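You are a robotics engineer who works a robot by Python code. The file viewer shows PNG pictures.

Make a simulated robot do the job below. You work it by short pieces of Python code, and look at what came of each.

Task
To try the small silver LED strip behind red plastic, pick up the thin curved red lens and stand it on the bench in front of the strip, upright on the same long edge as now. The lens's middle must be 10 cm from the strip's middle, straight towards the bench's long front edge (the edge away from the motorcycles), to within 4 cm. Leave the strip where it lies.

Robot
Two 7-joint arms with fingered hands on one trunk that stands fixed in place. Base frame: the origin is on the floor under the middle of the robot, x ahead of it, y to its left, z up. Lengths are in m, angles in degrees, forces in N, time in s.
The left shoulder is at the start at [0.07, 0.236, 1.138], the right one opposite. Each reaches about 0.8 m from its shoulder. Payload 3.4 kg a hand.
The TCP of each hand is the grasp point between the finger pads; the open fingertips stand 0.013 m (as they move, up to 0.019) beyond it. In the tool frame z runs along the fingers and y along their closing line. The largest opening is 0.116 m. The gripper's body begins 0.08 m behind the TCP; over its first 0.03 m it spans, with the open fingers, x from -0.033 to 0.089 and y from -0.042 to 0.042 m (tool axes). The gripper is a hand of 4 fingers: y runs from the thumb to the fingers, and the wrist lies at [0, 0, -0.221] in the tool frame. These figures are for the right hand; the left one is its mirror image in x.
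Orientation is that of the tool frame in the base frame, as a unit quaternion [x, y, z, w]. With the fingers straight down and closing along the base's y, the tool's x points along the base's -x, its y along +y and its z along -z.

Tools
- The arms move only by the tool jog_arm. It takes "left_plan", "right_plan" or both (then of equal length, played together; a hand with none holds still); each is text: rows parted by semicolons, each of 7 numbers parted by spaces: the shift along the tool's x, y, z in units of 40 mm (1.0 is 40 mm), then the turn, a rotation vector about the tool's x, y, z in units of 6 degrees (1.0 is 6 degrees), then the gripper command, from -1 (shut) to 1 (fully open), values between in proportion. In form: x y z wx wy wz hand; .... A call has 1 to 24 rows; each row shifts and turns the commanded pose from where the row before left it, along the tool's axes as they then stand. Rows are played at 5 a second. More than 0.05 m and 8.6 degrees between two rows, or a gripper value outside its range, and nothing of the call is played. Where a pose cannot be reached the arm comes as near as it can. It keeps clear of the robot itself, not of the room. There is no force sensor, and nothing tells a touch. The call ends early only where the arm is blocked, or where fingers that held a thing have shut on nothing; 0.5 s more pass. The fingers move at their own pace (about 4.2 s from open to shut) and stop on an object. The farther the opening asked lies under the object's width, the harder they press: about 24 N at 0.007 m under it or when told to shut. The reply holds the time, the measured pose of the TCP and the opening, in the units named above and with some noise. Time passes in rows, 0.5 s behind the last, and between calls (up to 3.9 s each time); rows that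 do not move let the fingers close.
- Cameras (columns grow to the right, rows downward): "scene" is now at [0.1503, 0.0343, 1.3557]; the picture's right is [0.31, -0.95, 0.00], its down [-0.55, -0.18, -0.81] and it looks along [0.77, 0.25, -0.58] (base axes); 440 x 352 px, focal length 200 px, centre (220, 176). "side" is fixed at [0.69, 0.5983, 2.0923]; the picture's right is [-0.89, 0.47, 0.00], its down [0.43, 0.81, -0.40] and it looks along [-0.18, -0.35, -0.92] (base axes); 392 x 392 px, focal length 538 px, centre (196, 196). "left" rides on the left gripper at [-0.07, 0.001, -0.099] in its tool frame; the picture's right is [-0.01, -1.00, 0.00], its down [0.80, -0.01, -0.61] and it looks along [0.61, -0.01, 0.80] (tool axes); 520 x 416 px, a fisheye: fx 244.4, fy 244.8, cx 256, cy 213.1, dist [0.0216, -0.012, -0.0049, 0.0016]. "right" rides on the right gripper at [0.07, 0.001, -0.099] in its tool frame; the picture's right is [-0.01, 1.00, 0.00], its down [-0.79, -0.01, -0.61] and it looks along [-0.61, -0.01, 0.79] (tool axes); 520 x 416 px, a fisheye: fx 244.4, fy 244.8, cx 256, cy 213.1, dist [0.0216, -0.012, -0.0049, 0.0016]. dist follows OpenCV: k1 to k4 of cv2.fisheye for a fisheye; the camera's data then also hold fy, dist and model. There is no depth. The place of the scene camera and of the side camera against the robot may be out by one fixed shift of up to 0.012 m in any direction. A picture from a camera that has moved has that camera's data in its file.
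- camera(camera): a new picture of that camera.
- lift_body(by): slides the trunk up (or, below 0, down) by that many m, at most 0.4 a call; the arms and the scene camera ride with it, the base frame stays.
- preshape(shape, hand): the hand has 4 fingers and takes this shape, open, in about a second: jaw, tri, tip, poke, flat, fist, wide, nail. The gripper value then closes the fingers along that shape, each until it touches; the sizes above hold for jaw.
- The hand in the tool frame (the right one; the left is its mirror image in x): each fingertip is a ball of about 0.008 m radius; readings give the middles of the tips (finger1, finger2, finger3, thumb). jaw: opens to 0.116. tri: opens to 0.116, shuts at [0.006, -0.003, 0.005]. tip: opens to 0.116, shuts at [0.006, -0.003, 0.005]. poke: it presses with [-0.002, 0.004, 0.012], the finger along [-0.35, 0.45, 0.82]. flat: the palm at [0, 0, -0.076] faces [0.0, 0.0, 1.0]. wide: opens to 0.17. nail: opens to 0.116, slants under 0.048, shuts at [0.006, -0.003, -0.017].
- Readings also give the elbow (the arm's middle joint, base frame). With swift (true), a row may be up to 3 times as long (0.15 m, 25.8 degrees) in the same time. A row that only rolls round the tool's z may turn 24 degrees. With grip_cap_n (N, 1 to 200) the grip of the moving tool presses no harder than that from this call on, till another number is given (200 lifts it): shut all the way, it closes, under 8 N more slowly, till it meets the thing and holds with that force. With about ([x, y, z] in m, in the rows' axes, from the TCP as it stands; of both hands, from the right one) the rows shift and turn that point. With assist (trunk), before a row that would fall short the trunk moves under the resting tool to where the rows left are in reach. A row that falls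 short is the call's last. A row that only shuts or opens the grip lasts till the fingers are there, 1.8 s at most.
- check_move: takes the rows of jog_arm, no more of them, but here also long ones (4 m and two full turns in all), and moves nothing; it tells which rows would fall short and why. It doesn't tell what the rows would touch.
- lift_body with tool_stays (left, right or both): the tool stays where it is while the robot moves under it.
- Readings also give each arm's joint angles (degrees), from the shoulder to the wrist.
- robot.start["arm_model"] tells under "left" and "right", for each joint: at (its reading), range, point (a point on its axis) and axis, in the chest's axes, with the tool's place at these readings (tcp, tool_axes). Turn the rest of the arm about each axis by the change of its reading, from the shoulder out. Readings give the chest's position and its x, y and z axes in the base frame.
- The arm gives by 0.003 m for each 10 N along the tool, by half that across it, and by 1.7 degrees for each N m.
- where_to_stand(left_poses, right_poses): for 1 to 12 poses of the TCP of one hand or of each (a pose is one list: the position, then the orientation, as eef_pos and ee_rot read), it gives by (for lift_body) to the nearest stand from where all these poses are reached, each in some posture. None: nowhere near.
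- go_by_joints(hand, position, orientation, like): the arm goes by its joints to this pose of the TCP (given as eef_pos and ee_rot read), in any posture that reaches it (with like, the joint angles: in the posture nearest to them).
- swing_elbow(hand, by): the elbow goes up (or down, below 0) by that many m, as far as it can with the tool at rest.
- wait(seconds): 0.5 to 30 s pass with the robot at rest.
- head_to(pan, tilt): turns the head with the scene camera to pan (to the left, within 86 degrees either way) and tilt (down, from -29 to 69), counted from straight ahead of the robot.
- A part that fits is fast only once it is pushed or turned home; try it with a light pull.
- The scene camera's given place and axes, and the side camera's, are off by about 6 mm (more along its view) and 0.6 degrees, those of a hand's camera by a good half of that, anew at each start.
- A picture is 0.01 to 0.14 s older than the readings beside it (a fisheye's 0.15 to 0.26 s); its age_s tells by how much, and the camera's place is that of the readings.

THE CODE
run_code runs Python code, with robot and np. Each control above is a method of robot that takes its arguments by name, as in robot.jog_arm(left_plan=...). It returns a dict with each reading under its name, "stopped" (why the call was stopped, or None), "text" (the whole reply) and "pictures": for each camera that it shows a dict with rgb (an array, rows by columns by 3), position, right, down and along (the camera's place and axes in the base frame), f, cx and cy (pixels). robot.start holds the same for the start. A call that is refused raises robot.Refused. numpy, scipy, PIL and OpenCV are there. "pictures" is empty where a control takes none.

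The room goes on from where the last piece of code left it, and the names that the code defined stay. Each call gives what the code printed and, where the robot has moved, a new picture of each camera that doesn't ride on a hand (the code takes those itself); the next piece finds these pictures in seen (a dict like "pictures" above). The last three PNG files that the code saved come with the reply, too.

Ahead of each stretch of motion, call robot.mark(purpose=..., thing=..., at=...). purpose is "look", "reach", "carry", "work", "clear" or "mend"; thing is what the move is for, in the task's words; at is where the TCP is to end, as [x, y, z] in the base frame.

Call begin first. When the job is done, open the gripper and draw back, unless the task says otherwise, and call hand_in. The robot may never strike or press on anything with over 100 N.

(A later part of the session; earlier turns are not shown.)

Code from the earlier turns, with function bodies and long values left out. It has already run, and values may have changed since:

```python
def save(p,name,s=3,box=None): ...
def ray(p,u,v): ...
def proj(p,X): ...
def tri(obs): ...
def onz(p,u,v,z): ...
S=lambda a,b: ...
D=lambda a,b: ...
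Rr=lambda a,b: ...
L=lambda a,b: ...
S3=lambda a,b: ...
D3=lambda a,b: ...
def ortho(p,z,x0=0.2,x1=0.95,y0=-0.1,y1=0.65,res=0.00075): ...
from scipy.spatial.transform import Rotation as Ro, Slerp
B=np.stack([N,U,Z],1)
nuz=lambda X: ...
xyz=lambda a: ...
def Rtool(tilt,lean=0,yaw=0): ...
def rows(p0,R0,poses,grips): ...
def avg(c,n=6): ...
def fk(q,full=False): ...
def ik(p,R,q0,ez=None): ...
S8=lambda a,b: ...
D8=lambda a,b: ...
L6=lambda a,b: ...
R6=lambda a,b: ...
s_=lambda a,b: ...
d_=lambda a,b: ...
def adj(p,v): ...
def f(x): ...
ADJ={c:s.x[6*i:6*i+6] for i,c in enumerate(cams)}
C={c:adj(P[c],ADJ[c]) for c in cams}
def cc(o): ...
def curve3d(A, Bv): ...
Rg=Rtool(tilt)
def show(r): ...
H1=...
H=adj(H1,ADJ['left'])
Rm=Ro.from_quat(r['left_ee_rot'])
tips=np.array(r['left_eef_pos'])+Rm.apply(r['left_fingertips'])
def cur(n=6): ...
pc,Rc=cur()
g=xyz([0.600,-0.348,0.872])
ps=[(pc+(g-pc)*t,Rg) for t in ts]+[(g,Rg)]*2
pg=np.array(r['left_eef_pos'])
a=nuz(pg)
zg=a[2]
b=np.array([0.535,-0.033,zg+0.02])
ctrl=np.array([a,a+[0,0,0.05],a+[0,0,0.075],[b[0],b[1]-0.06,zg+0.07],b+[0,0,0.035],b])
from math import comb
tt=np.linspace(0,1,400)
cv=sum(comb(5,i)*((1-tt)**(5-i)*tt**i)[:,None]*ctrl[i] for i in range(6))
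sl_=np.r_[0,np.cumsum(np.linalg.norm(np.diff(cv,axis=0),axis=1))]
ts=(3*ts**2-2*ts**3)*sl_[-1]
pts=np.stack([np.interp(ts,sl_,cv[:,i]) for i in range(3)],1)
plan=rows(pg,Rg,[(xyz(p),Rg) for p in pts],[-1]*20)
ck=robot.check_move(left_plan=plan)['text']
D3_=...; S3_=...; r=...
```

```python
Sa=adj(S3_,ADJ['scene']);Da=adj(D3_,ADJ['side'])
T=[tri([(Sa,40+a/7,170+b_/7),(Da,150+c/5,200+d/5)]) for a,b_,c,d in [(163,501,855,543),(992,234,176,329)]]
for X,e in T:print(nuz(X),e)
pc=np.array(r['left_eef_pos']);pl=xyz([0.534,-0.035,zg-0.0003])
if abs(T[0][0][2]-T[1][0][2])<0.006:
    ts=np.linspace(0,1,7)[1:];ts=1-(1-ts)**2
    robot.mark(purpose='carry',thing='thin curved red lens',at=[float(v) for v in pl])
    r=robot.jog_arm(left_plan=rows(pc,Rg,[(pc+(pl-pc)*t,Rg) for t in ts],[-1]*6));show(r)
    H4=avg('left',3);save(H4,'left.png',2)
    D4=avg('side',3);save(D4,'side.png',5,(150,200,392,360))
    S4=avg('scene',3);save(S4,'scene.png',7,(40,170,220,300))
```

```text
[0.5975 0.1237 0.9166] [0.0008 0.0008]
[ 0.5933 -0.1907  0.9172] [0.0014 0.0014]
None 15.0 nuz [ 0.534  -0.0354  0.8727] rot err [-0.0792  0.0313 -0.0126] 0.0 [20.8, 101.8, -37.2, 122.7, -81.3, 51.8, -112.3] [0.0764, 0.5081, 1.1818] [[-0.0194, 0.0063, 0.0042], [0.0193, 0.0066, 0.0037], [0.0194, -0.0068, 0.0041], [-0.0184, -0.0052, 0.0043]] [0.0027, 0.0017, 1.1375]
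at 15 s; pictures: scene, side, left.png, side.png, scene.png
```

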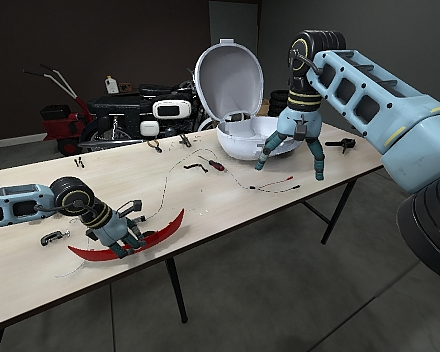

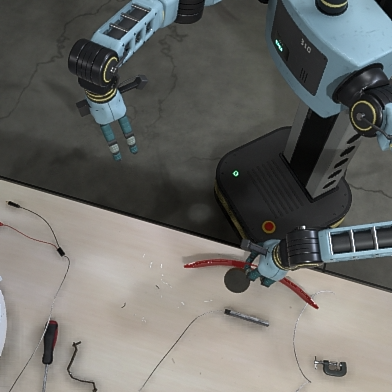

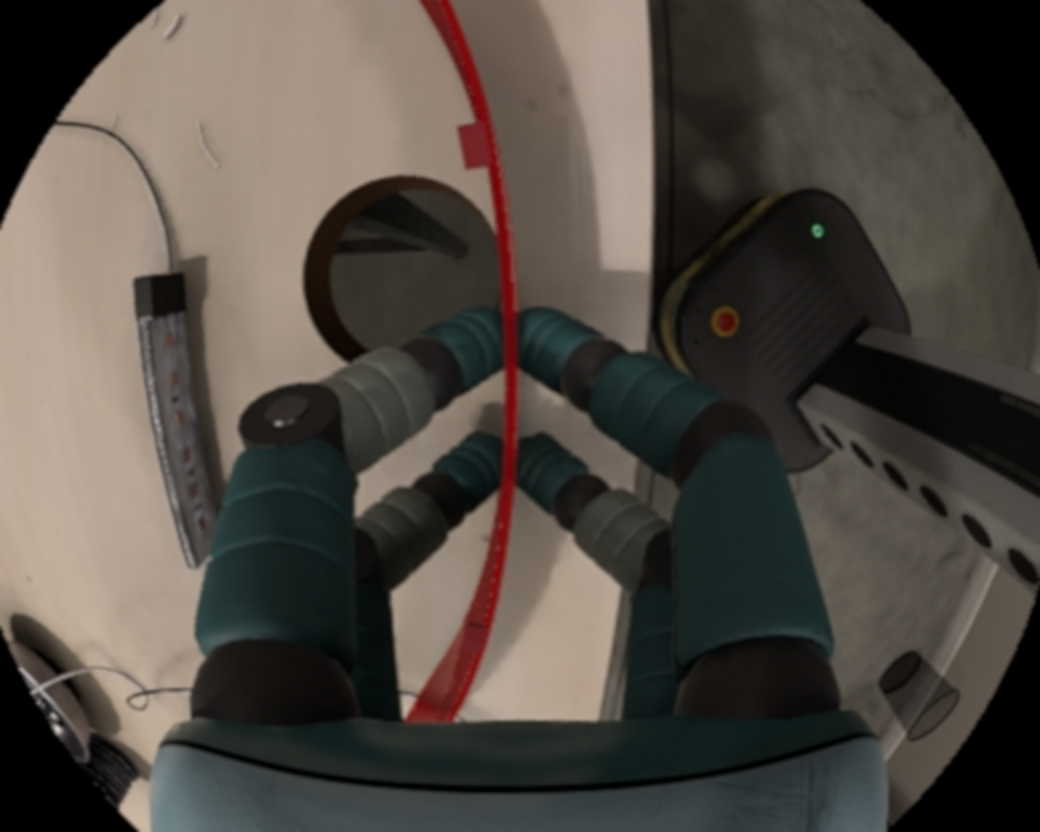

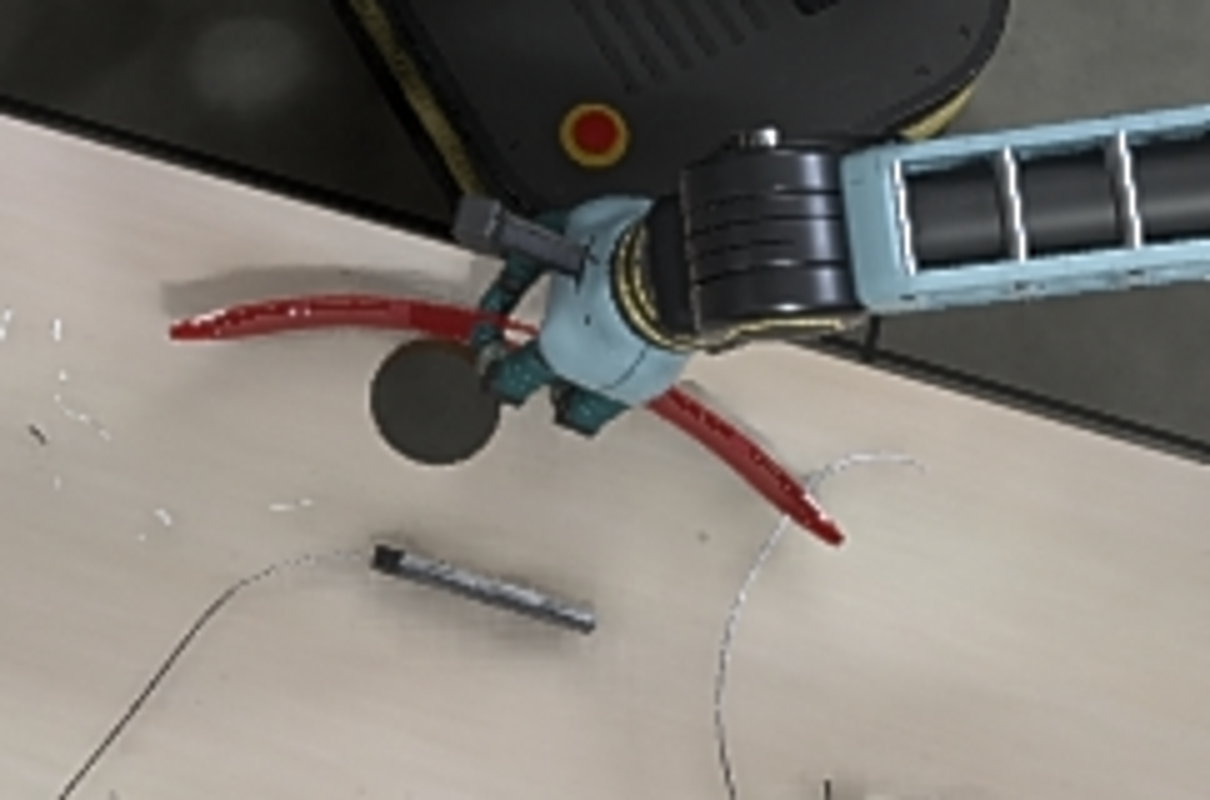

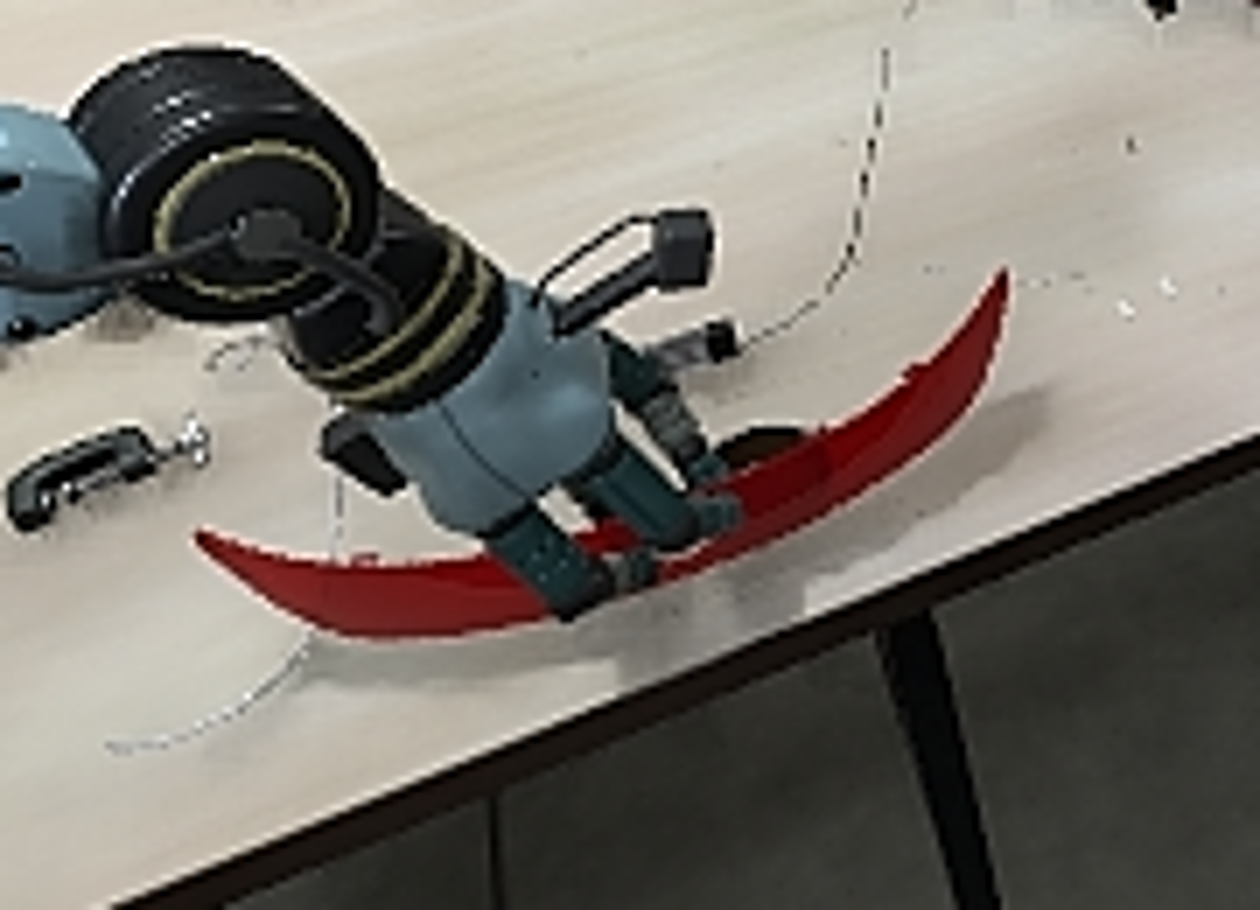

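```python
pc=np.array(r['left_eef_pos']);up=pc+xyz([0,0.02,0.15])
ts=np.linspace(0,1,10)[1:];ts=3*ts**2-2*ts**3
plan=rows(pc,Rg,[(pc,Rg)]+[(pc+(up-pc)*t,Rg) for t in ts],[-0.4]+list(np.linspace(-0.25,1,9)))
ck=robot.check_move(left_plan=plan)['text'];print(ck)
if ck.startswith('every row'):
    robot.mark(purpose='clear',thing='thin curved red lens',at=[float(v) for v in up])
    r=robot.jog_arm(left_plan=plan);show(r)
    H5=avg('left',3);save(H5,'left.png',2)
    D5=avg('side',3);save(D5,'side.png',5,(150,200,392,360))
    S5=avg('scene',3);save(S5,'scene.png',7,(40,170,220,300))
```

```text
every row is in reach
left fingertips at the last pose, as now bent (base frame): [[0.407, 0.358, 1.025], [0.382, 0.383, 1.012], [0.372, 0.373, 1.012], [0.398, 0.349, 1.025]]
None 18.5 nuz [ 0.5344 -0.0151  1.0211] rot err [ 0.0682 -0.0298 -0.0018] 0.1162 [34.4, 113.5, -27.0, 121.5, -59.4, 70.0, -118.0] [0.0342, 0.4919, 1.2326] [[-0.0189, 0.0665, 0.0047], [0.019, 0.0662, 0.0051], [0.019, -0.0656, 0.0051], [-0.0199, -0.0658, 0.0052]] [0.0027, 0.0018, 1.1375]
at 18 s; pictures: scene, side, left.png, side.png, scene.png
```

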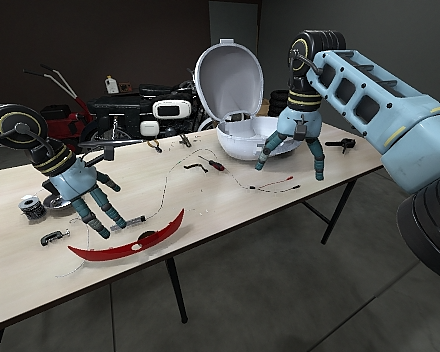

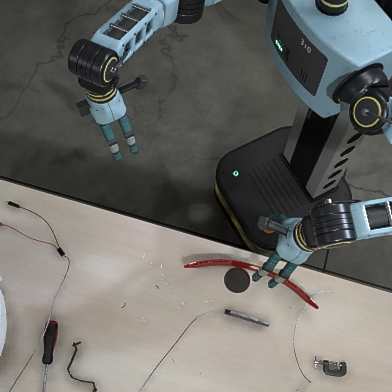

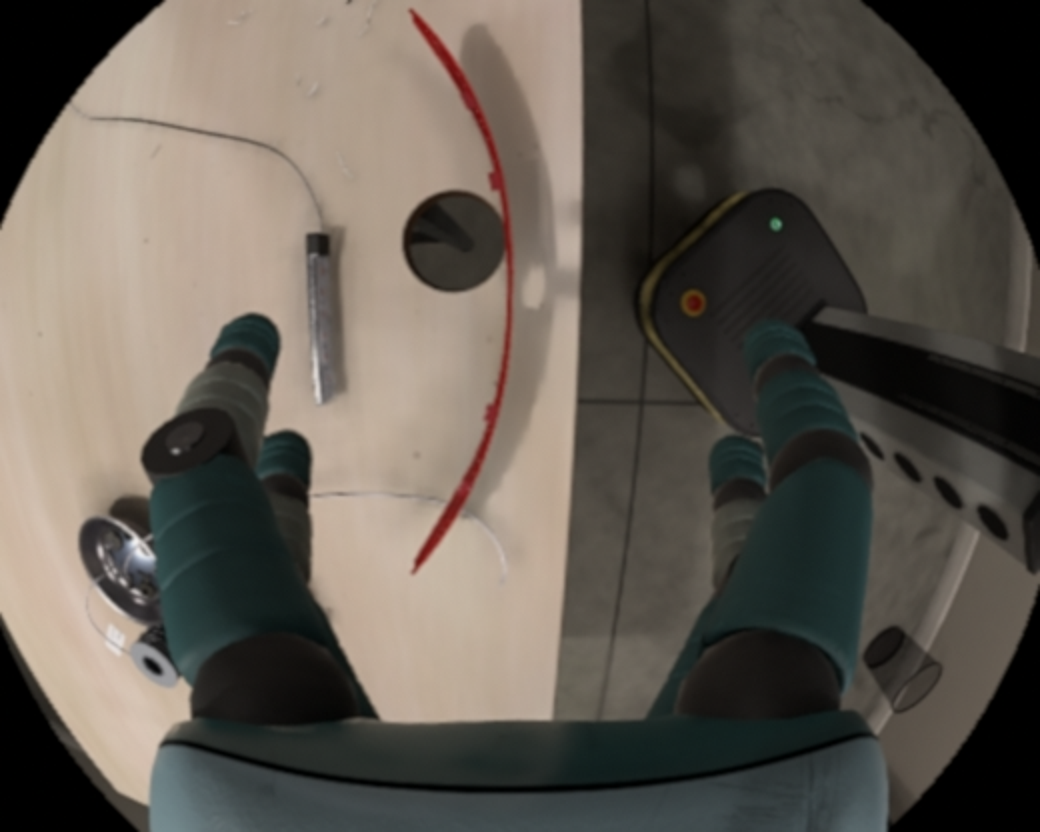

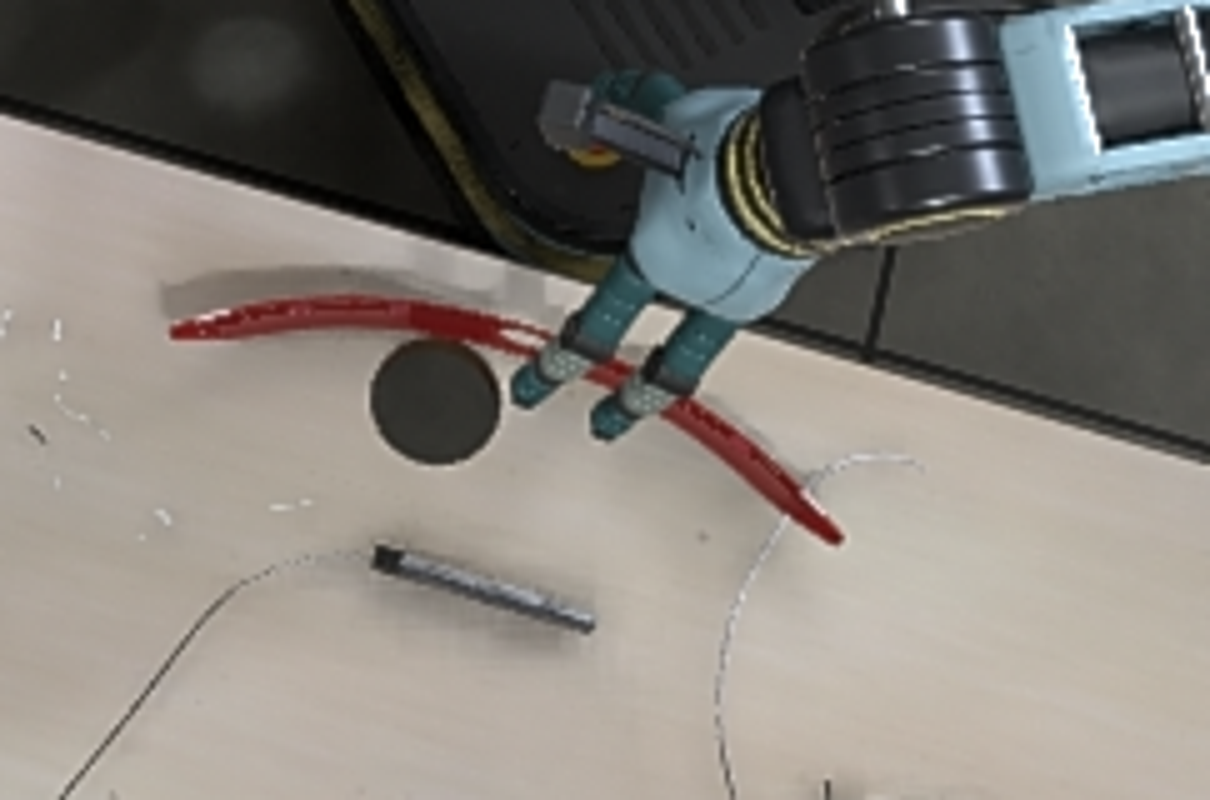

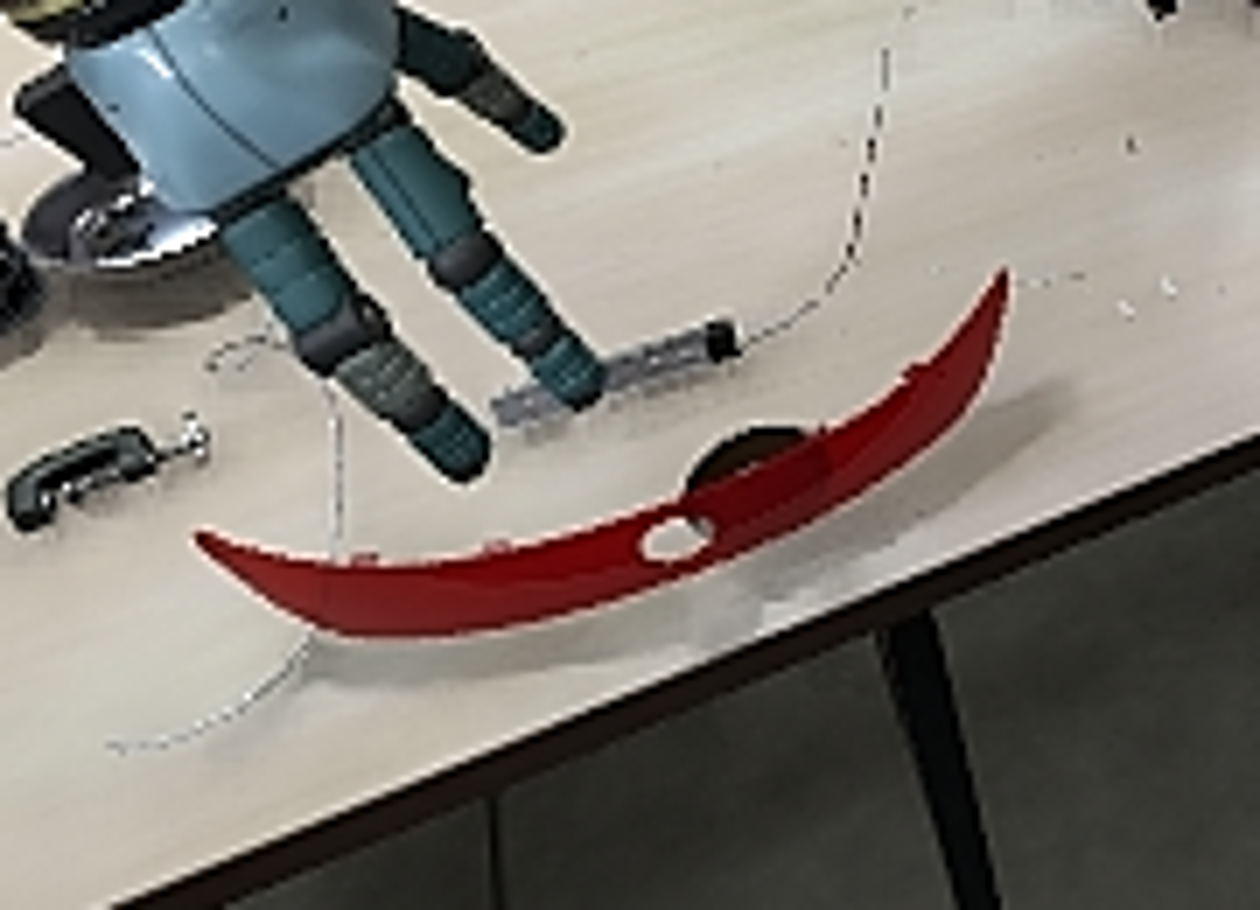

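```python
Sa=adj(S5,ADJ['scene']);Da=adj(D5,ADJ['side'])
f2=lambda a,b_,c,d:nuz(tri([(Sa,40+a/7,170+b_/7),(Da,150+c/5,200+d/5)])[0])
t1,t2,m=f2(195,535,842,542),f2(1005,270,170,333),f2(677,538,529,340)
sm=(f2(494,413,596,627)+f2(737,336,374,556))/2
print('tips',t1,t2,'strip',sm,'arc middle - strip',m-sm,'outline centre - strip',((t1+t2)/2+m)/2-sm)
```

```text
tips [0.594  0.1207 0.8982] [ 0.5903 -0.1942  0.896 ] strip [ 0.6523 -0.0243  0.8522] arc middle - strip [-0.1161 -0.0111  0.0146] outline centre - strip [-0.0882 -0.0118  0.0297]
at 18 s; pictures: none, as the robot has not moved
```

Request:
hand_in()

```text
Handed in.
```

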